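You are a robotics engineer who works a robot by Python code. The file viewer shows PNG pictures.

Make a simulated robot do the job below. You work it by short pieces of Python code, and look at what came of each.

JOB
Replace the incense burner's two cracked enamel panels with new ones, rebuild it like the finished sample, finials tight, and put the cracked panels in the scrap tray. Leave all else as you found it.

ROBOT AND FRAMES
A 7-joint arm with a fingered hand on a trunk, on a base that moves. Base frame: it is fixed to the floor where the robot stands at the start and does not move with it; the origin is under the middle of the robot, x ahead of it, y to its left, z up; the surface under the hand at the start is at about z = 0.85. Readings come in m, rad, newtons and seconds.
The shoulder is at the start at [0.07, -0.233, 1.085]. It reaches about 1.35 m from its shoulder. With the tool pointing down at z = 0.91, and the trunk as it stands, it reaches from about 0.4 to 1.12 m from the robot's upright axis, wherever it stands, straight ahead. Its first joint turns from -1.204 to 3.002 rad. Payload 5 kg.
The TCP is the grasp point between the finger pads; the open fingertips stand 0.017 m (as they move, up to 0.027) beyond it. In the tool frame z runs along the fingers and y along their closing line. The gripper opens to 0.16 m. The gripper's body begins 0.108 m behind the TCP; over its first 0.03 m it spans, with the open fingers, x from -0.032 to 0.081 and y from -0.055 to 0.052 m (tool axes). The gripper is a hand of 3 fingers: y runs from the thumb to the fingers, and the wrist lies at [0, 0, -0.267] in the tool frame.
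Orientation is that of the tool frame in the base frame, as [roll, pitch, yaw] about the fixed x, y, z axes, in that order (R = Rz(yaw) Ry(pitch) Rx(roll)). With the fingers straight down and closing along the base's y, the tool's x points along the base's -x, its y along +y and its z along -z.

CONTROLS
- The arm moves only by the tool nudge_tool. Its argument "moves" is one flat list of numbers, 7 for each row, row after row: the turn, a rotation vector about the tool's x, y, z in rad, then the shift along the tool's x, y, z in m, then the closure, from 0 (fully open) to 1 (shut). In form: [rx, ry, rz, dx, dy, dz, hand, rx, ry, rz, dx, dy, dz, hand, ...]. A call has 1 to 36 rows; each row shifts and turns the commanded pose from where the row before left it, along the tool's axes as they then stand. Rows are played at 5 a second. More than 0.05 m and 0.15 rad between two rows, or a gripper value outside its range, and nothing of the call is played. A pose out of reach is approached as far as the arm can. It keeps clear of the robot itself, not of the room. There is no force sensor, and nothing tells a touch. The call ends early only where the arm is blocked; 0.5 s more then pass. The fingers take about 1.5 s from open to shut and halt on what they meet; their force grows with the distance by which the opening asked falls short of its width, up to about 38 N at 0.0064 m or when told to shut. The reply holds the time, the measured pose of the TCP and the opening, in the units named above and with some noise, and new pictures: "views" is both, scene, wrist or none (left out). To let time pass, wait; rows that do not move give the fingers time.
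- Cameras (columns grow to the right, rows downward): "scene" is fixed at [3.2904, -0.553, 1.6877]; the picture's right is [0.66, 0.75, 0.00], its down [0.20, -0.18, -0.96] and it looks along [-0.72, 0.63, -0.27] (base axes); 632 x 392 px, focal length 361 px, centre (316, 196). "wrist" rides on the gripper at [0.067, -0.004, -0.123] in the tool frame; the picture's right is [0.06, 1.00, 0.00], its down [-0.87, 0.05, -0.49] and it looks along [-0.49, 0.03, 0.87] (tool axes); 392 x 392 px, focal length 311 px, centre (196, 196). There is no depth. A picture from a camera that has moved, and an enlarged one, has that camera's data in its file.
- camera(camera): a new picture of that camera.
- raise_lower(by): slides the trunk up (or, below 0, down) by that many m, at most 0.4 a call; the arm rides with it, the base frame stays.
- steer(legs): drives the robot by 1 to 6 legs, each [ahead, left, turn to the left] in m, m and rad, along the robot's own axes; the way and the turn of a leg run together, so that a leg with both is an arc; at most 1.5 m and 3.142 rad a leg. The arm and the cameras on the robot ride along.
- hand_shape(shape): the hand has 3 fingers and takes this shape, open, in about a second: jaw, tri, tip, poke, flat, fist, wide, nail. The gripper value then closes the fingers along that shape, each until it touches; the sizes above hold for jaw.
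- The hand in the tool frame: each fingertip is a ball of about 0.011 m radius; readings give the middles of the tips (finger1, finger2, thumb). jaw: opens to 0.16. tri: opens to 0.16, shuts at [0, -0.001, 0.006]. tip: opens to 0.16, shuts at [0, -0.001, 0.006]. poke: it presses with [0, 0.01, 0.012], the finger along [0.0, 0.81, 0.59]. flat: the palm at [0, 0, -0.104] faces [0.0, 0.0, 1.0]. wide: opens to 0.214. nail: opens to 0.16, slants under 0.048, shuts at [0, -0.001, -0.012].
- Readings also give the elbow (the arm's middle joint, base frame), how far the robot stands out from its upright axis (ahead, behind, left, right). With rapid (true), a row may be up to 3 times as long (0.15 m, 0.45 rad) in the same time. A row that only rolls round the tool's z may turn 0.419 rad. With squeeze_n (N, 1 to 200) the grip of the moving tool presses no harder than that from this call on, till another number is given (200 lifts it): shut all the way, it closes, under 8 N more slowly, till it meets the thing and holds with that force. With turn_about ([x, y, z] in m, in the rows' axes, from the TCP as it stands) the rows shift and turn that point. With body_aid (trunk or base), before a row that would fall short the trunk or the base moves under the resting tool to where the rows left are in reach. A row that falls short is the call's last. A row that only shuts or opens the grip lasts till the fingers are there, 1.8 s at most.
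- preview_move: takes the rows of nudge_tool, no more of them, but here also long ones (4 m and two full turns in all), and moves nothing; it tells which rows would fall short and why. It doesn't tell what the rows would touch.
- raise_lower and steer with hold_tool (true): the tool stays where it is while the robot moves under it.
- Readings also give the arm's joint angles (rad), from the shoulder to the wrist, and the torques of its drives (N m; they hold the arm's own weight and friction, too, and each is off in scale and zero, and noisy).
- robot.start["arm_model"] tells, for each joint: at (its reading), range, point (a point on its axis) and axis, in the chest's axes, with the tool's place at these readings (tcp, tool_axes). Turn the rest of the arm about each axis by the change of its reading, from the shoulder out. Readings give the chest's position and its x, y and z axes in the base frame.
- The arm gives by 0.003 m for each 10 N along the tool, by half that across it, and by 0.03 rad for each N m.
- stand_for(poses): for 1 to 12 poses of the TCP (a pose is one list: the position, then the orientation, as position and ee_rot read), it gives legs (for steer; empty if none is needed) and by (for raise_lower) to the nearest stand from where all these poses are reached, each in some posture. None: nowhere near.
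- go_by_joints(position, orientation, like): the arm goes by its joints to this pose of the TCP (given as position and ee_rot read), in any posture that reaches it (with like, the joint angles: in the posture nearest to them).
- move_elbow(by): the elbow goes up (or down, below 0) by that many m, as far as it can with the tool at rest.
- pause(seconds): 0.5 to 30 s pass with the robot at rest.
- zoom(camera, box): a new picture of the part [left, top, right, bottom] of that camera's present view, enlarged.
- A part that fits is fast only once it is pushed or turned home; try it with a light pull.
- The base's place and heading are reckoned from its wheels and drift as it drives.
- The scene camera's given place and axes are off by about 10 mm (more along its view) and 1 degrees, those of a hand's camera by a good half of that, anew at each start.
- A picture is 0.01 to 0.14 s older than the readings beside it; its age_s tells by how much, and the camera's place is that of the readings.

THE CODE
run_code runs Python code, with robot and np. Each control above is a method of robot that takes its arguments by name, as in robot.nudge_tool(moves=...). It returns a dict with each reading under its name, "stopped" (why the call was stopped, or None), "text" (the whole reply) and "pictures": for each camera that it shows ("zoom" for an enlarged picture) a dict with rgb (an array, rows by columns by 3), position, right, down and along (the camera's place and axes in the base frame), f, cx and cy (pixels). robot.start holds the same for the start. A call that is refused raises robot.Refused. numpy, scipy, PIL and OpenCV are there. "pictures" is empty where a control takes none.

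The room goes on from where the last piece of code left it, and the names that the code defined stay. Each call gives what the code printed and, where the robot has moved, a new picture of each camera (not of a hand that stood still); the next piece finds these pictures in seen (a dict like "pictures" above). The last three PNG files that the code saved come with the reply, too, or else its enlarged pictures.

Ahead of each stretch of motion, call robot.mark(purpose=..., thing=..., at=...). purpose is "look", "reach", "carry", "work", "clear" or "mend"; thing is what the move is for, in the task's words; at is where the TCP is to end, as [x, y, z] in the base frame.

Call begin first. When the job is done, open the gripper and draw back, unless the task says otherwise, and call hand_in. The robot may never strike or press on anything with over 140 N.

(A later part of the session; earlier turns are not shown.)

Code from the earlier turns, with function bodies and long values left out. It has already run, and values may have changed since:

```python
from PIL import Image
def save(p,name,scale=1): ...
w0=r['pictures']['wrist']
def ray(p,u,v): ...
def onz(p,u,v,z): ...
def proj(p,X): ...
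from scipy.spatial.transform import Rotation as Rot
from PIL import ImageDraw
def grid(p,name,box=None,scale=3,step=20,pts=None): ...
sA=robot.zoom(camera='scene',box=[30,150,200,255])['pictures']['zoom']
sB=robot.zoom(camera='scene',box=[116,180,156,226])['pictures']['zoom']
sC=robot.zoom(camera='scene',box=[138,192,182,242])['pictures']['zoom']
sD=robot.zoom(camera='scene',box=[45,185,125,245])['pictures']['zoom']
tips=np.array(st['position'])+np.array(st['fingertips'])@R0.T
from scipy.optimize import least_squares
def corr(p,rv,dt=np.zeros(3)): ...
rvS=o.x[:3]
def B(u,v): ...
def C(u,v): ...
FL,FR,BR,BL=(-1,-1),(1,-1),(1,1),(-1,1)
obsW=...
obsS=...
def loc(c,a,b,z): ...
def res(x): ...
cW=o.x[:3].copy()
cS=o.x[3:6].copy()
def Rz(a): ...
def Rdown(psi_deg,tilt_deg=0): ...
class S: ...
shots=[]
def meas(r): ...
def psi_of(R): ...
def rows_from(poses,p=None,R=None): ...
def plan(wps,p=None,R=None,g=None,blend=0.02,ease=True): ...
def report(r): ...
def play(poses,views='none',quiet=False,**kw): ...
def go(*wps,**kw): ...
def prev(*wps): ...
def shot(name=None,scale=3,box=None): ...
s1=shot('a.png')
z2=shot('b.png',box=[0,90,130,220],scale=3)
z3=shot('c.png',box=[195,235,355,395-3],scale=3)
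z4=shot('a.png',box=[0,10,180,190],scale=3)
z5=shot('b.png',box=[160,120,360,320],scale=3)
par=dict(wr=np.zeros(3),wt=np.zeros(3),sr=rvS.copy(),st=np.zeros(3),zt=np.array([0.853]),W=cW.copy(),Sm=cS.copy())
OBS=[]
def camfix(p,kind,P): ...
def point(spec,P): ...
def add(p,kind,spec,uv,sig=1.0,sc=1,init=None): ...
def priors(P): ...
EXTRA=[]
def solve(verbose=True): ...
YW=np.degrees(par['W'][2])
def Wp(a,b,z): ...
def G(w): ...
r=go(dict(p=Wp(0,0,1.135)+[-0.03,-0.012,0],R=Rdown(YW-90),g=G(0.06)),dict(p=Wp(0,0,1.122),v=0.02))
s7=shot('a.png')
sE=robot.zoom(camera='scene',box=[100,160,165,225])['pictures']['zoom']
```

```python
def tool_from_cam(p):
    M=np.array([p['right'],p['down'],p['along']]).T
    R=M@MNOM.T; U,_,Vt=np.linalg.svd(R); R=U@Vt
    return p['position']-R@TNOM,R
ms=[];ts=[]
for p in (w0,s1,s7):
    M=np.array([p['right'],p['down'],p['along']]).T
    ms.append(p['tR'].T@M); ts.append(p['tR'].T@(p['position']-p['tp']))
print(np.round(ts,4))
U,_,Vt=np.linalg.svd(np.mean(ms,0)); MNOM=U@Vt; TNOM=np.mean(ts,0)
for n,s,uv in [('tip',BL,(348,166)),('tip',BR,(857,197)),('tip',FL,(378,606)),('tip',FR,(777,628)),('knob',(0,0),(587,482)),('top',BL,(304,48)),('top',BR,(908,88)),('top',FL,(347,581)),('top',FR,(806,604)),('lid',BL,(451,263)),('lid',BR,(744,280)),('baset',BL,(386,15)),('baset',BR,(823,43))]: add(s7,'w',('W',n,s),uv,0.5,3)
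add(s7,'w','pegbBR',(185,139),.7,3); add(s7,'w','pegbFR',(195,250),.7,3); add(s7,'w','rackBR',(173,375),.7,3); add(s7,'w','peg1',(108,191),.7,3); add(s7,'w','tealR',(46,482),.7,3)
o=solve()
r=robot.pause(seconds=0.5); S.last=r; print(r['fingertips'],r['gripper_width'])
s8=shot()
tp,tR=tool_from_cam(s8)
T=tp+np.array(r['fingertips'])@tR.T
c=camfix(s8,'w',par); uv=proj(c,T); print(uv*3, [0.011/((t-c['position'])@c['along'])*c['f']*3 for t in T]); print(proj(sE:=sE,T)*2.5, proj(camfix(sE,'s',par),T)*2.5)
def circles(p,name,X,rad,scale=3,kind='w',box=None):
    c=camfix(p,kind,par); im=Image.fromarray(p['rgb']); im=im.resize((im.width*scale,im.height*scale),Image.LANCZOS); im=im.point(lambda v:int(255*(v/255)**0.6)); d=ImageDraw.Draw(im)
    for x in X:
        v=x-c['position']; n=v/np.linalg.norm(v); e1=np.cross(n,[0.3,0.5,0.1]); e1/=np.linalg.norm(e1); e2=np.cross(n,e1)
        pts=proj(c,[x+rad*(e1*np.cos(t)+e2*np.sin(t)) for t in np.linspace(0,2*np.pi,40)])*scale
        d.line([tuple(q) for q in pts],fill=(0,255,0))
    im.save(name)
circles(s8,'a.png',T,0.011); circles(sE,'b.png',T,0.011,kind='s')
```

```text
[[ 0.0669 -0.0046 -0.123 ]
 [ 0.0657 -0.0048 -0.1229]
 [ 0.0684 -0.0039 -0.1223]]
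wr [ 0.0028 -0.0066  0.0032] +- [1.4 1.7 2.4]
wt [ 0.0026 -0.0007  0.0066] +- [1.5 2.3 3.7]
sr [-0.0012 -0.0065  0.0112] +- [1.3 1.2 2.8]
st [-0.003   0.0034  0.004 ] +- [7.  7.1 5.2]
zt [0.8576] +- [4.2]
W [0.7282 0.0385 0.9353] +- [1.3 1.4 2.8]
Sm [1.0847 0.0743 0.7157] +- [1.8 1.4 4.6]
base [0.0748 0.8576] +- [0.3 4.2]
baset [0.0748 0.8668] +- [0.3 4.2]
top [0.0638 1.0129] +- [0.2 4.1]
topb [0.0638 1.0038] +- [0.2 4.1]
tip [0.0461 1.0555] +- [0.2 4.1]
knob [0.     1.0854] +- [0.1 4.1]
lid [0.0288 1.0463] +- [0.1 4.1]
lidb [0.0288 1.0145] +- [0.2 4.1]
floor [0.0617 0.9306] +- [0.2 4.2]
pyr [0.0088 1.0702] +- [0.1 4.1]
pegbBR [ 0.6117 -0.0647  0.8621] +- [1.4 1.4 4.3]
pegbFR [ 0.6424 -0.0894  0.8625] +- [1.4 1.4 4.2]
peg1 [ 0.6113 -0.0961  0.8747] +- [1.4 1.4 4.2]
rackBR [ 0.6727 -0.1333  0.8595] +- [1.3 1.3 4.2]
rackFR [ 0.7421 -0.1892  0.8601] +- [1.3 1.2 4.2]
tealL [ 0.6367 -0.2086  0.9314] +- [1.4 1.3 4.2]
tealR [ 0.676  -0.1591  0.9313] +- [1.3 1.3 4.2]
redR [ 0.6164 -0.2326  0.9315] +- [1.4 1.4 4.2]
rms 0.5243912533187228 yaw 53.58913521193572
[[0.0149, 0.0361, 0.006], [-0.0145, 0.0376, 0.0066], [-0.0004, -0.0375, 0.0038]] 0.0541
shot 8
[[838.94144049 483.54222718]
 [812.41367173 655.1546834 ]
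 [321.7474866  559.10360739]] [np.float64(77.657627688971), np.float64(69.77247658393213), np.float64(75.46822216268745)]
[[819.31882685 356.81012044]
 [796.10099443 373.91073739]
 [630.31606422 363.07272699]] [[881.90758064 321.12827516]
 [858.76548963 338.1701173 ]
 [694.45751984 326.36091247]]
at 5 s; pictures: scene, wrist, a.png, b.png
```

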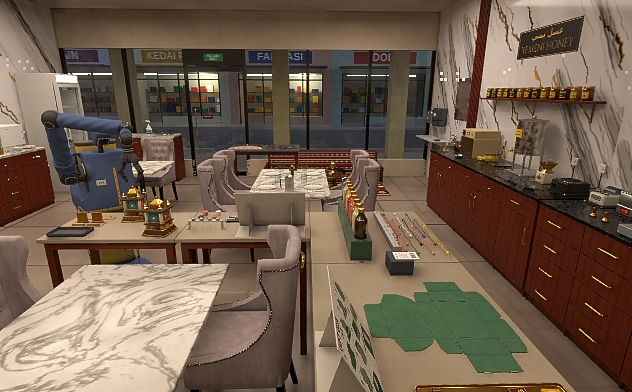

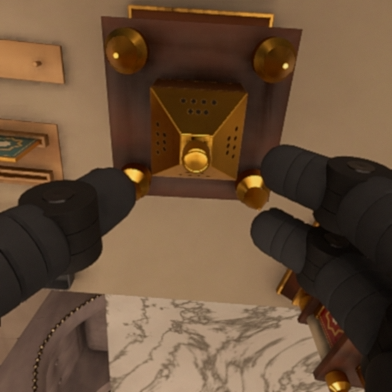

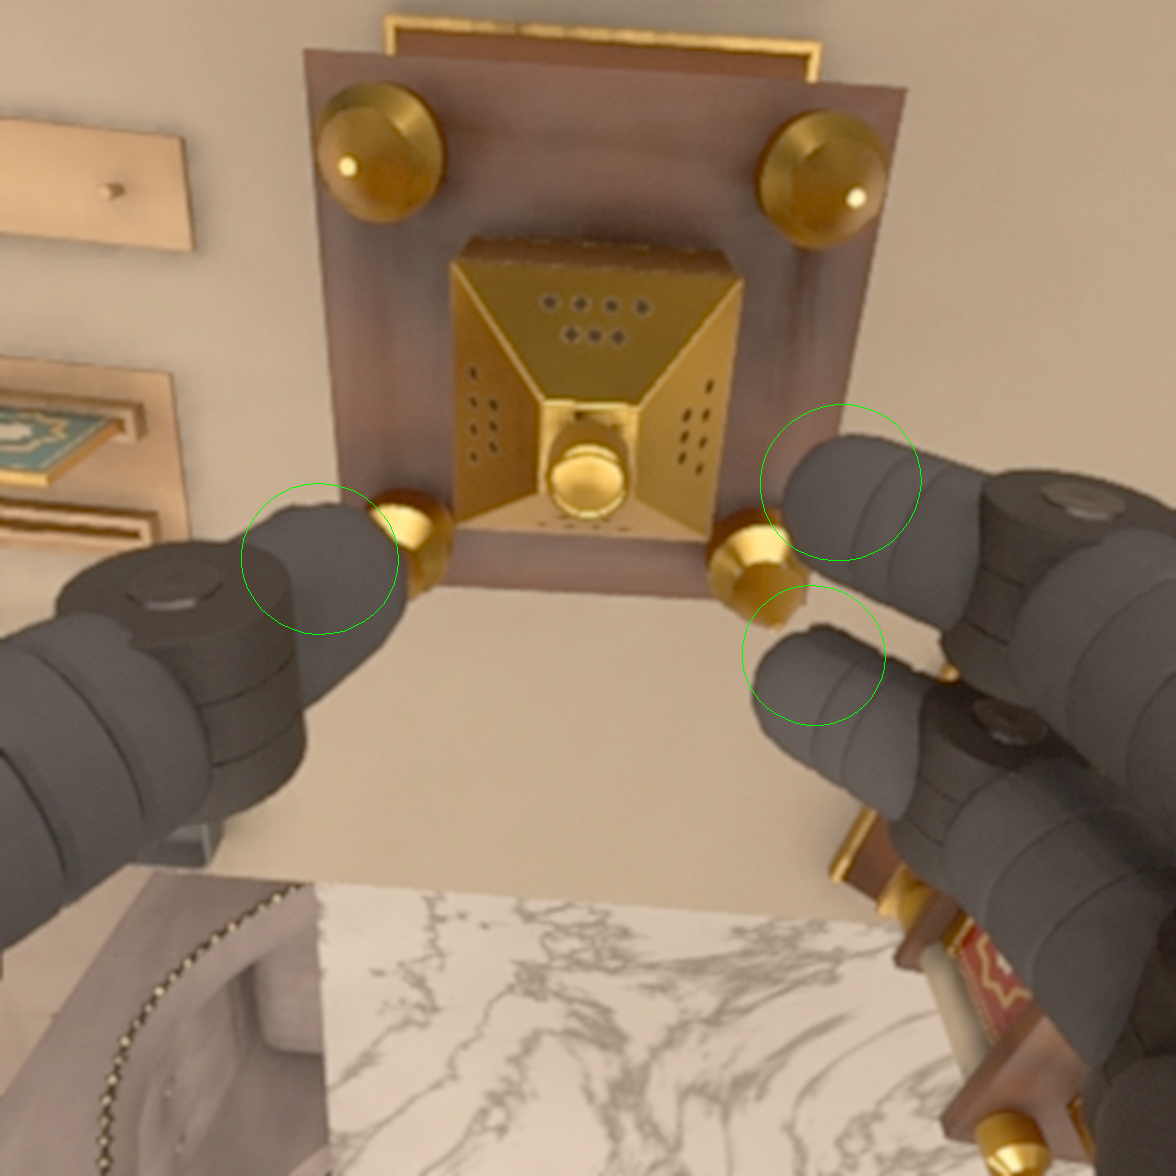

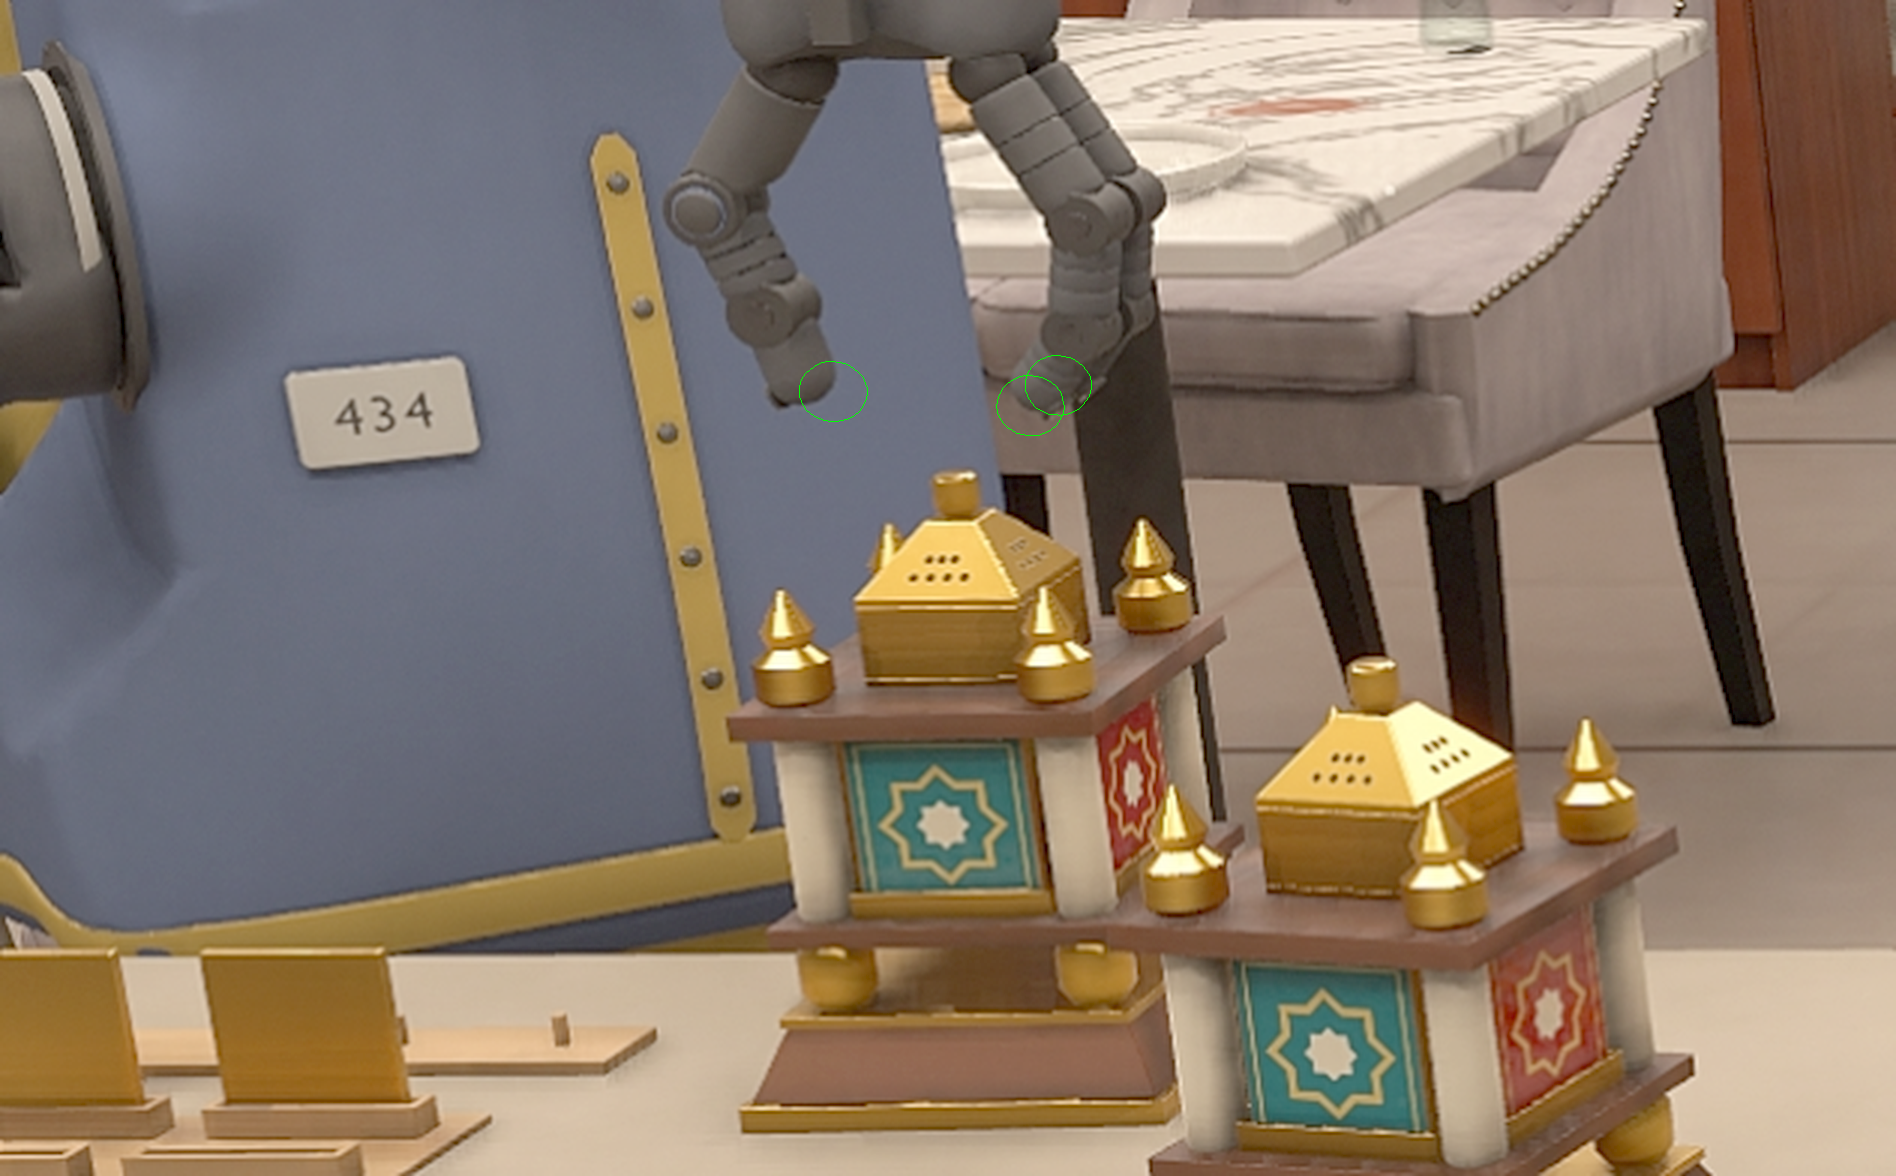

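```python
sF=robot.zoom(camera='scene',box=[112,172,150,196])['pictures']['zoom']
T8=T.copy()
add(s8,'w',lambda P:T8[0],(857,509),2,3); add(s8,'w',lambda P:T8[1],(819,690),2,3); add(s8,'w',lambda P:T8[2],(334,576),2,3)
o=solve()
circles(s8,'a.png',T,0.011); circles(sF,'b.png',T,0.011,kind='s')
```

```text
wr [ 0.0027 -0.0051  0.0007] +- [1.4 1.5 2.1]
wt [ 0.001  -0.004   0.0087] +- [0.7 0.7 1.7]
sr [-0.0013 -0.0067  0.0138] +- [1.3 1.2 2.6]
st [0.0008 0.0085 0.002 ] +- [6.3 6.9 3.9]
zt [0.8535] +- [1.7]
W [0.7261 0.0379 0.9382] +- [0.9 0.7 2.5]
Sm [1.083  0.0748 0.7184] +- [1.5 1.1 4.4]
base [0.075  0.8535] +- [0.2 1.7]
baset [0.075  0.8627] +- [0.2 1.7]
top [0.0639 1.0091] +- [0.2 1.6]
topb [0.0639 0.9999] +- [0.2 1.6]
tip [0.0462 1.0518] +- [0.1 1.6]
knob [-0.      1.0817] +- [0.1 1.6]
lid [0.0289 1.0426] +- [0.1 1.6]
lidb [0.0288 1.0107] +- [0.2 1.6]
floor [0.0618 0.9266] +- [0.2 1.6]
pyr [0.0088 1.0665] +- [0.1 1.6]
pegbBR [ 0.6098 -0.0658  0.8579] +- [1.  0.8 1.8]
pegbFR [ 0.6406 -0.0905  0.8584] +- [1.  0.8 1.7]
peg1 [ 0.6094 -0.0973  0.8706] +- [1.  0.8 1.8]
rackBR [ 0.671  -0.1343  0.8554] +- [1.  0.8 1.8]
rackFR [ 0.7407 -0.1902  0.8559] +- [1.  0.8 1.8]
tealL [ 0.6352 -0.2099  0.9275] +- [1.  0.8 1.7]
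tealR [ 0.6744 -0.1602  0.9273] +- [0.9 0.8 1.7]
redR [ 0.6149 -0.234   0.9276] +- [1.  1.  1.8]
rms 0.5391724967942473 yaw 53.75527993930842
at 5 s; pictures: a.png, b.png
```

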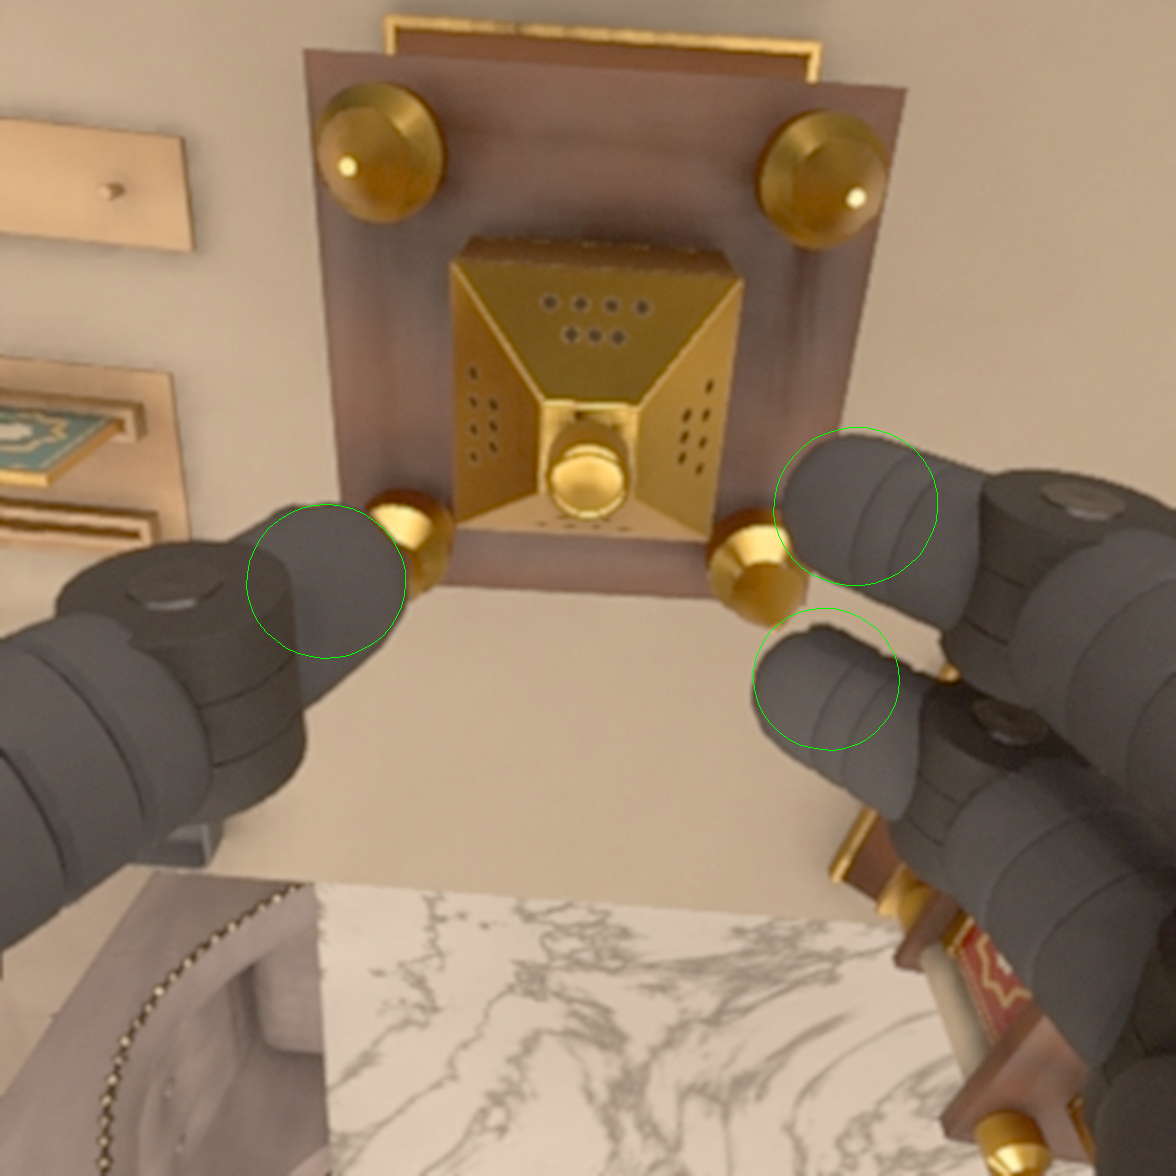

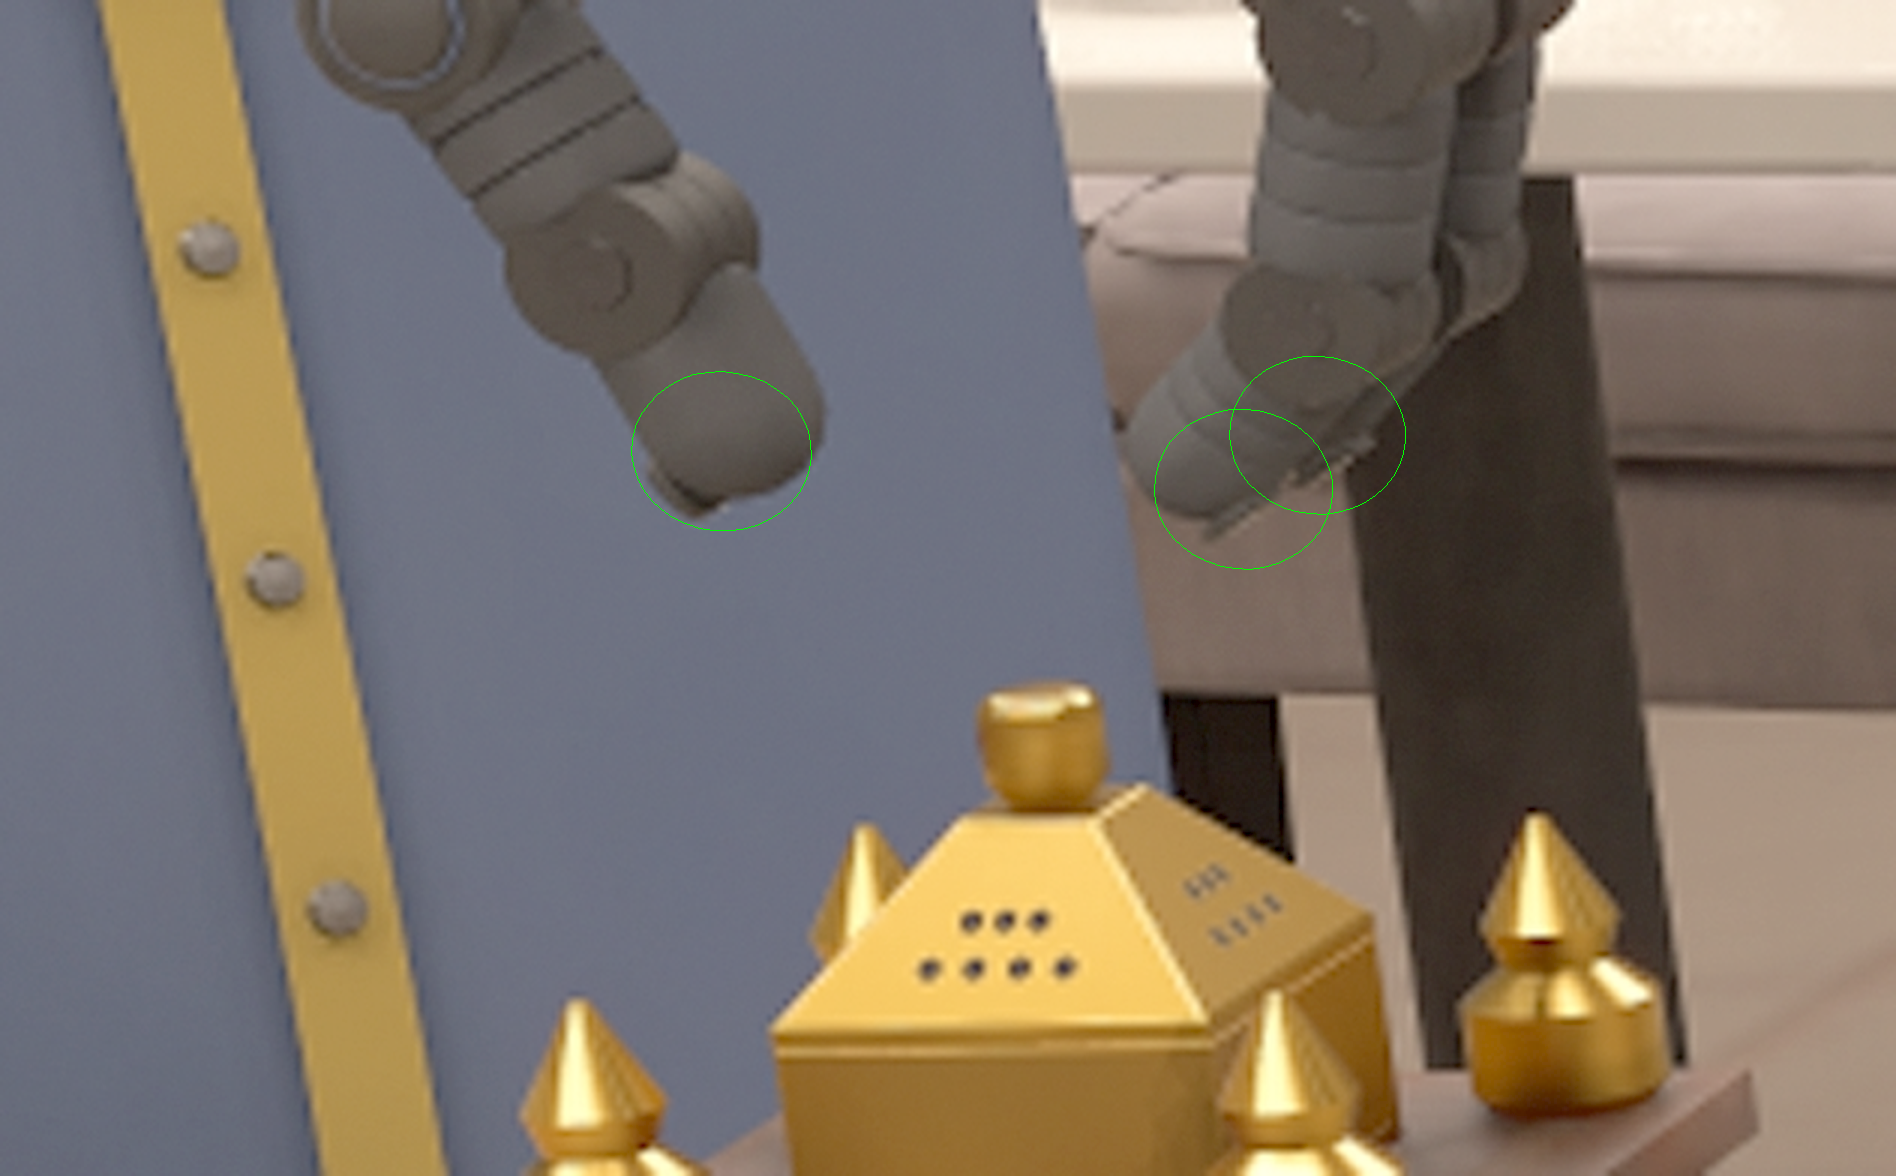

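```python
EXTRA.append(lambda P:[(P['zt'][0]-0.851)/0.0007])
o=solve(False); print({k:par[k].round(4) for k in('W','wt','zt','top','knob','tip')})
YW=np.degrees(par['W'][2])
def scz(name,box,scale=2.5):
    p=robot.zoom(camera='scene',box=box)['pictures']['zoom']; grid(p,name,scale=scale); return p
zk=par['knob'][1]-0.004
go(dict(p=Wp(-0.002,0,zk),R=Rdown(YW-90),g=G(0.03),v=0.015),quiet=True)
r=play([(S.p,S.R,1.0)],squeeze_n=5); print(r['fingertips'])
s9=shot('a.png',scale=2)
robot.mark(purpose='work',thing="burner's dome (light pull)",at=list(S.p+[0,0,0.007]))
r=go(dict(p=S.p+[0,0,0.007],v=0.004)); print(r['fingertips'],r['joint torques'])
s10=shot('b.png',scale=2)
sG=scz('c.png',[116,180,156,226])
```

```text
{'W': array([0.7266, 0.038 , 0.9378]), 'wt': array([ 0.0012, -0.0044,  0.0103]), 'zt': array([0.8514]), 'top': array([0.064 , 1.0073]), 'knob': array([-0.    ,  1.0799]), 'tip': array([0.0462, 1.05  ])}
t 8.3 stopped None pos [0.7242 0.0369 1.0771] err mm [-1.2  0.5  1.2] roterr [-0.04 -0.11 -0.09] psi -36.4 w 0.0083 q [2.428, 0.201, -2.077, 1.665, -1.199, 0.798, 2.033]
[[0.0148, 0.0149, 0.0062], [-0.0145, 0.0148, 0.0075], [0.0004, -0.0171, 0.0044]]
shot 9
t 9.2 stopped None pos [0.7252 0.0379 1.0843] err mm [-0.2  1.5  1.4] roterr [-0.14 -0.04 -0.09] psi -36.4 w 0.0083 q [2.433, 0.197, -2.077, 1.655, -1.208, 0.808, 2.023]
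[[0.0142, 0.0105, 0.005], [-0.015, 0.0137, 0.0063], [-0.0001, -0.0144, 0.0037]] [61.43, 4.27, 11.3, -10.69, -0.2, 0.27, 0.1]
shot 10
at 9 s; pictures: scene, wrist, a.png, b.png, c.png
```

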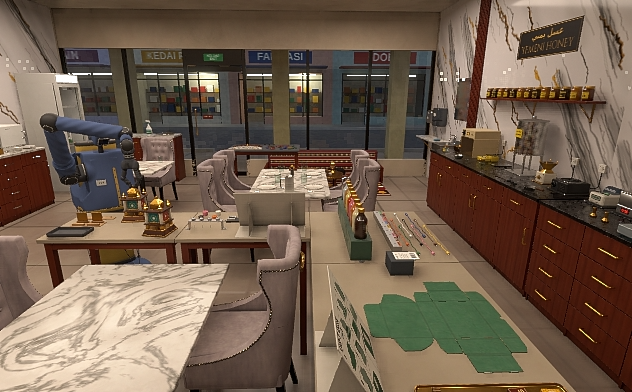

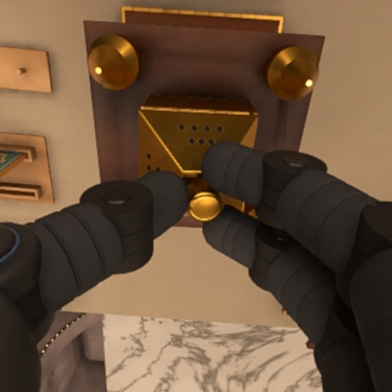

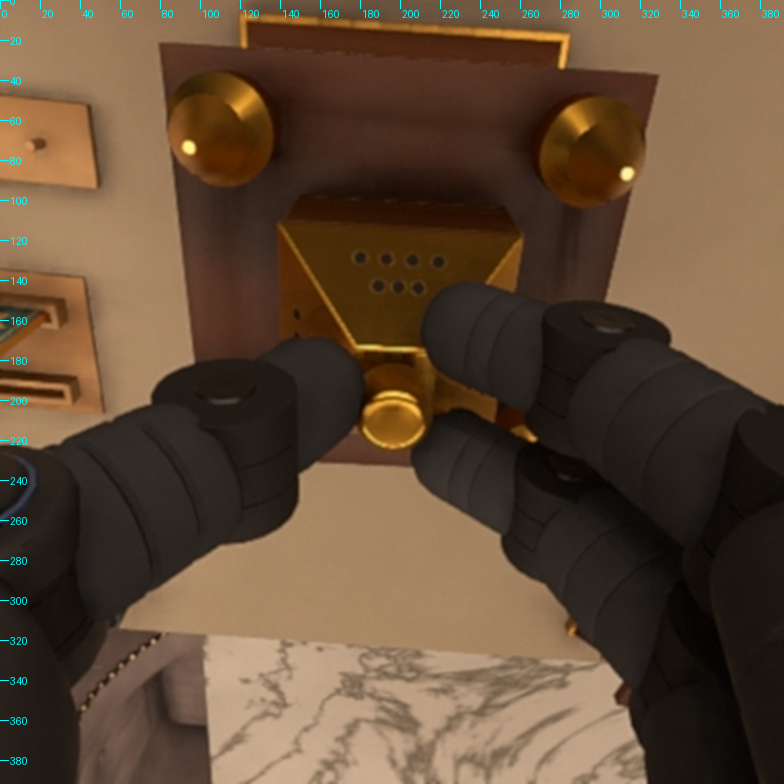

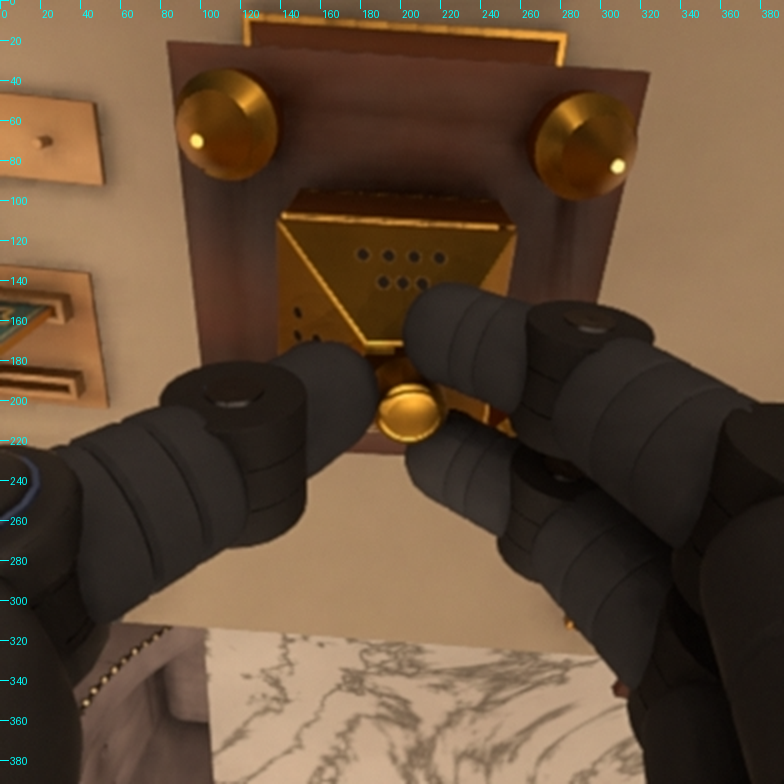

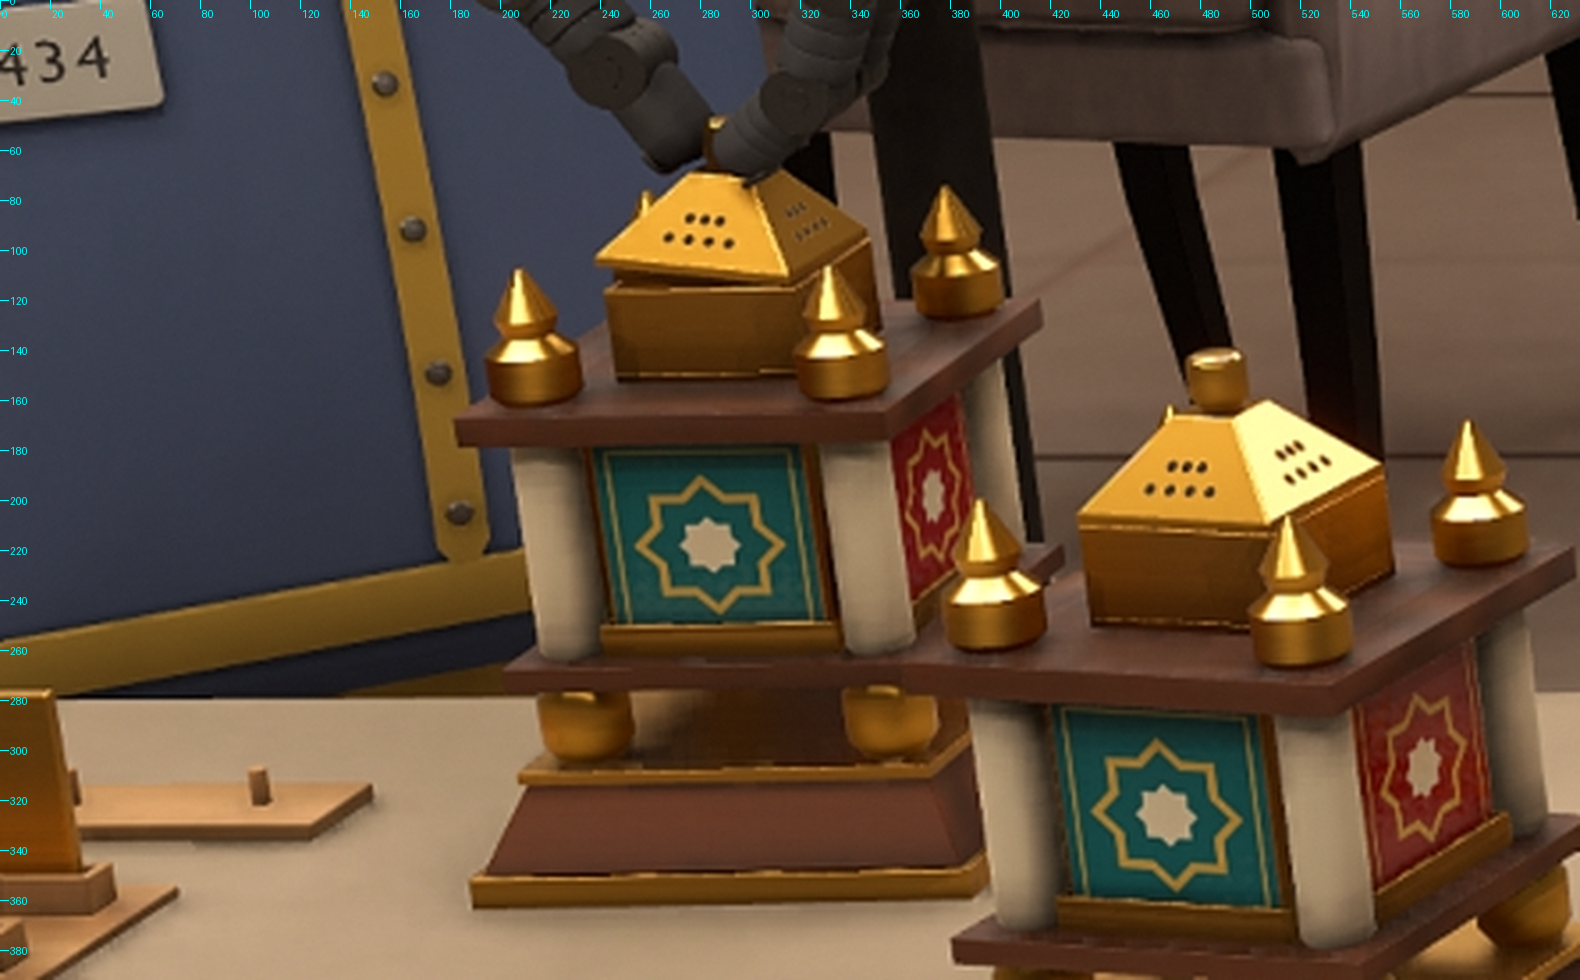

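```python
LID_PICK=Wp(-0.002,0,zk)
robot.mark(purpose='carry',thing="burner's lid",at=list(Wp(0.17,-0.02,0.89)))
r=go(dict(p=S.p+[0,0,0.012],v=0.008),dict(p=Wp(0.012,0,1.125),v=0.015),squeeze_n=8); print(r['fingertips'])
s11=shot('a.png',scale=2)
sH=scz('b.png',[116,172,156,204])
```

```text
t 10.7 stopped None pos [0.7323 0.0493 1.127 ] err mm [-1.4  1.6  2. ] roterr [-0.31  0.02 -0.03] psi -36.3 w 0.0 q [2.475, 0.152, -2.098, 1.567, -1.244, 0.887, 1.953]
[[0.0155, 0.0074, 0.0065], [-0.0157, 0.0056, 0.0062], [-0.0002, -0.0096, 0.0037]]
shot 11
at 11 s; pictures: scene, wrist, a.png, b.png
```

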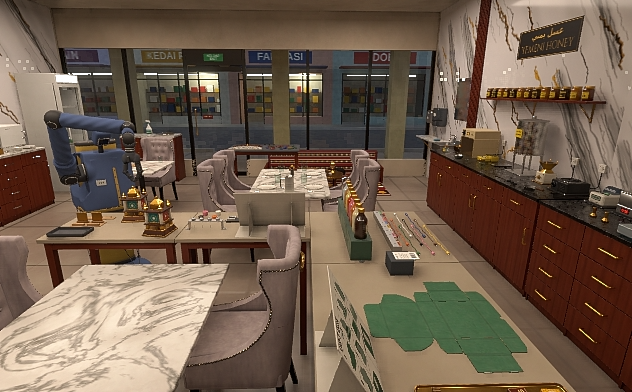

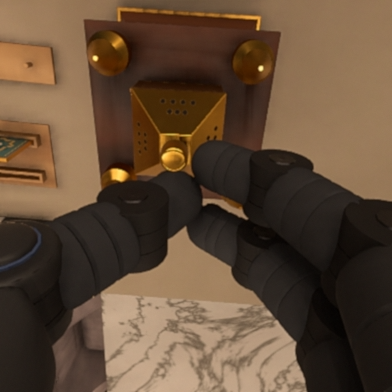

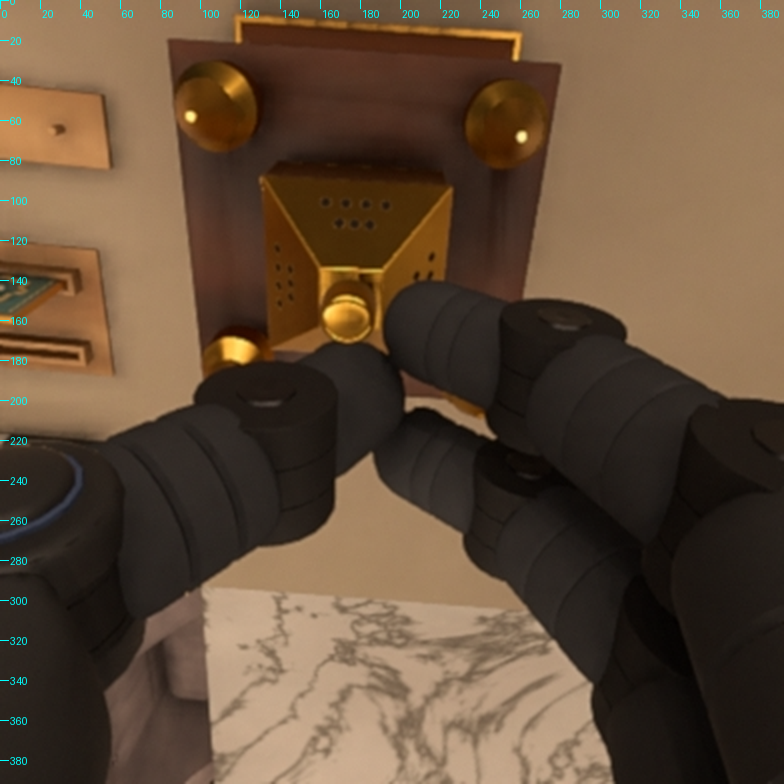

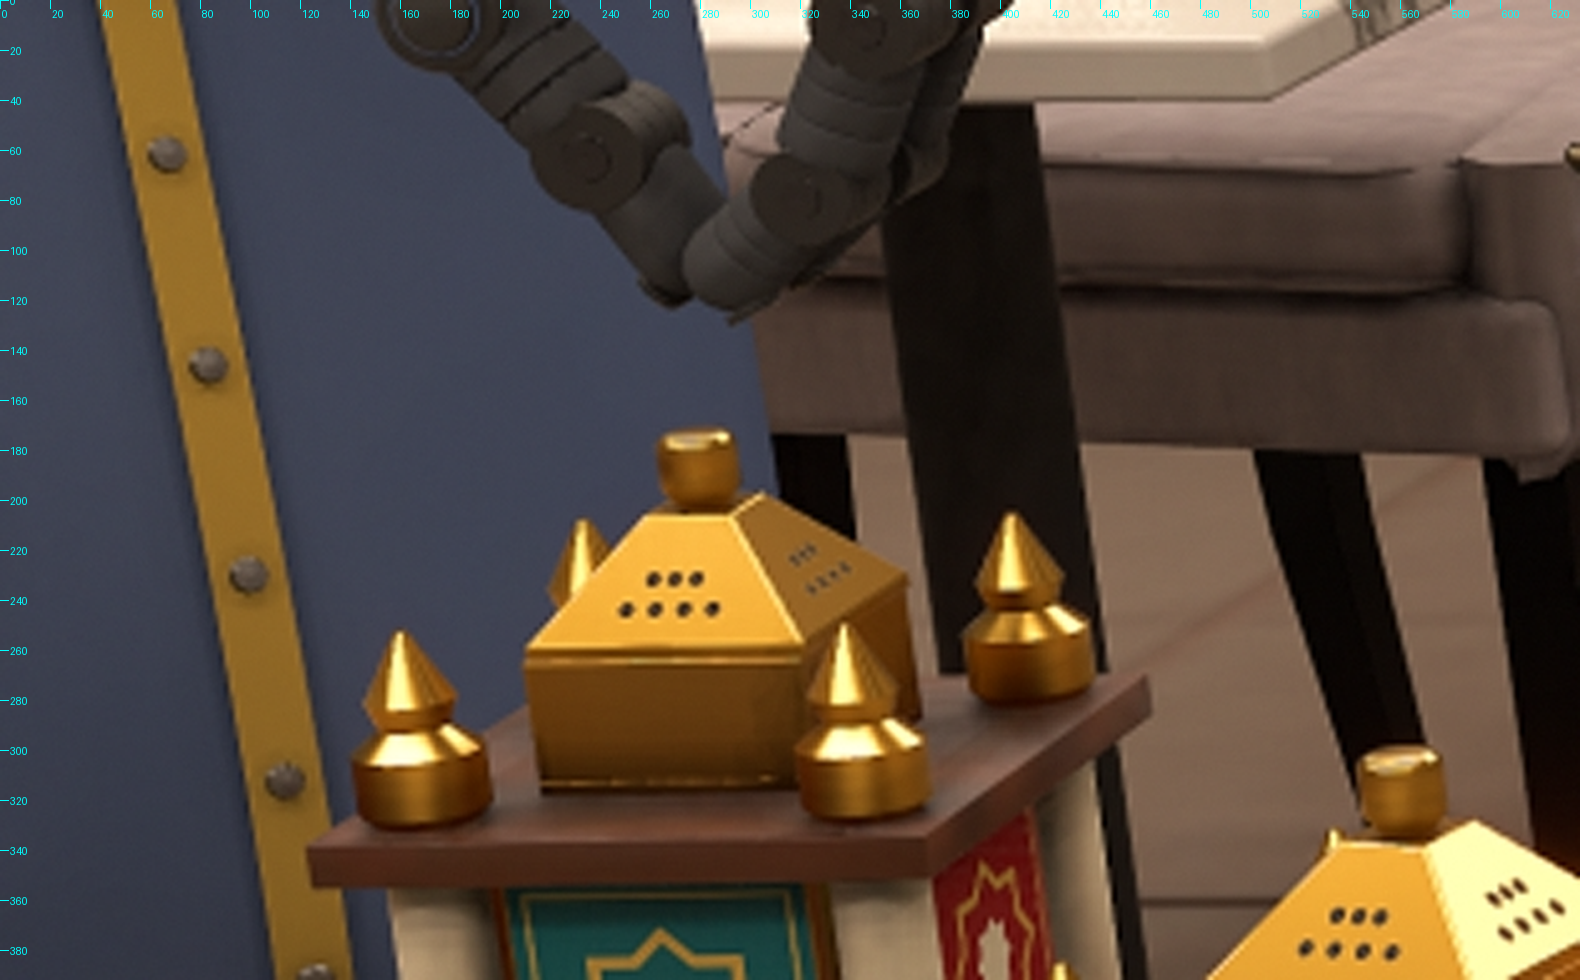

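```python
sI=robot.zoom(camera='scene',box=[116,180,156,226])['pictures']['zoom']
box=(170,40,430,200)
ims=[Image.fromarray(p['rgb']).crop(box).resize((260*4,160*4),Image.LANCZOS) for p in (sB,sI)]
d=np.abs(sB['rgb'].astype(int)-sI['rgb'].astype(int)).clip(0,85)*3
ims.append(Image.fromarray(d.astype(np.uint8)).crop(box).resize((260*4,160*4),Image.LANCZOS))
im=Image.new('RGB',(1040,1920)); [im.paste(x,(0,640*i)) for i,x in enumerate(ims)]; im.save('a.png')
z=shot('b.png',box=[120,65,240,185])
```

```text
shot 12
at 11 s; pictures: a.png, b.png
```

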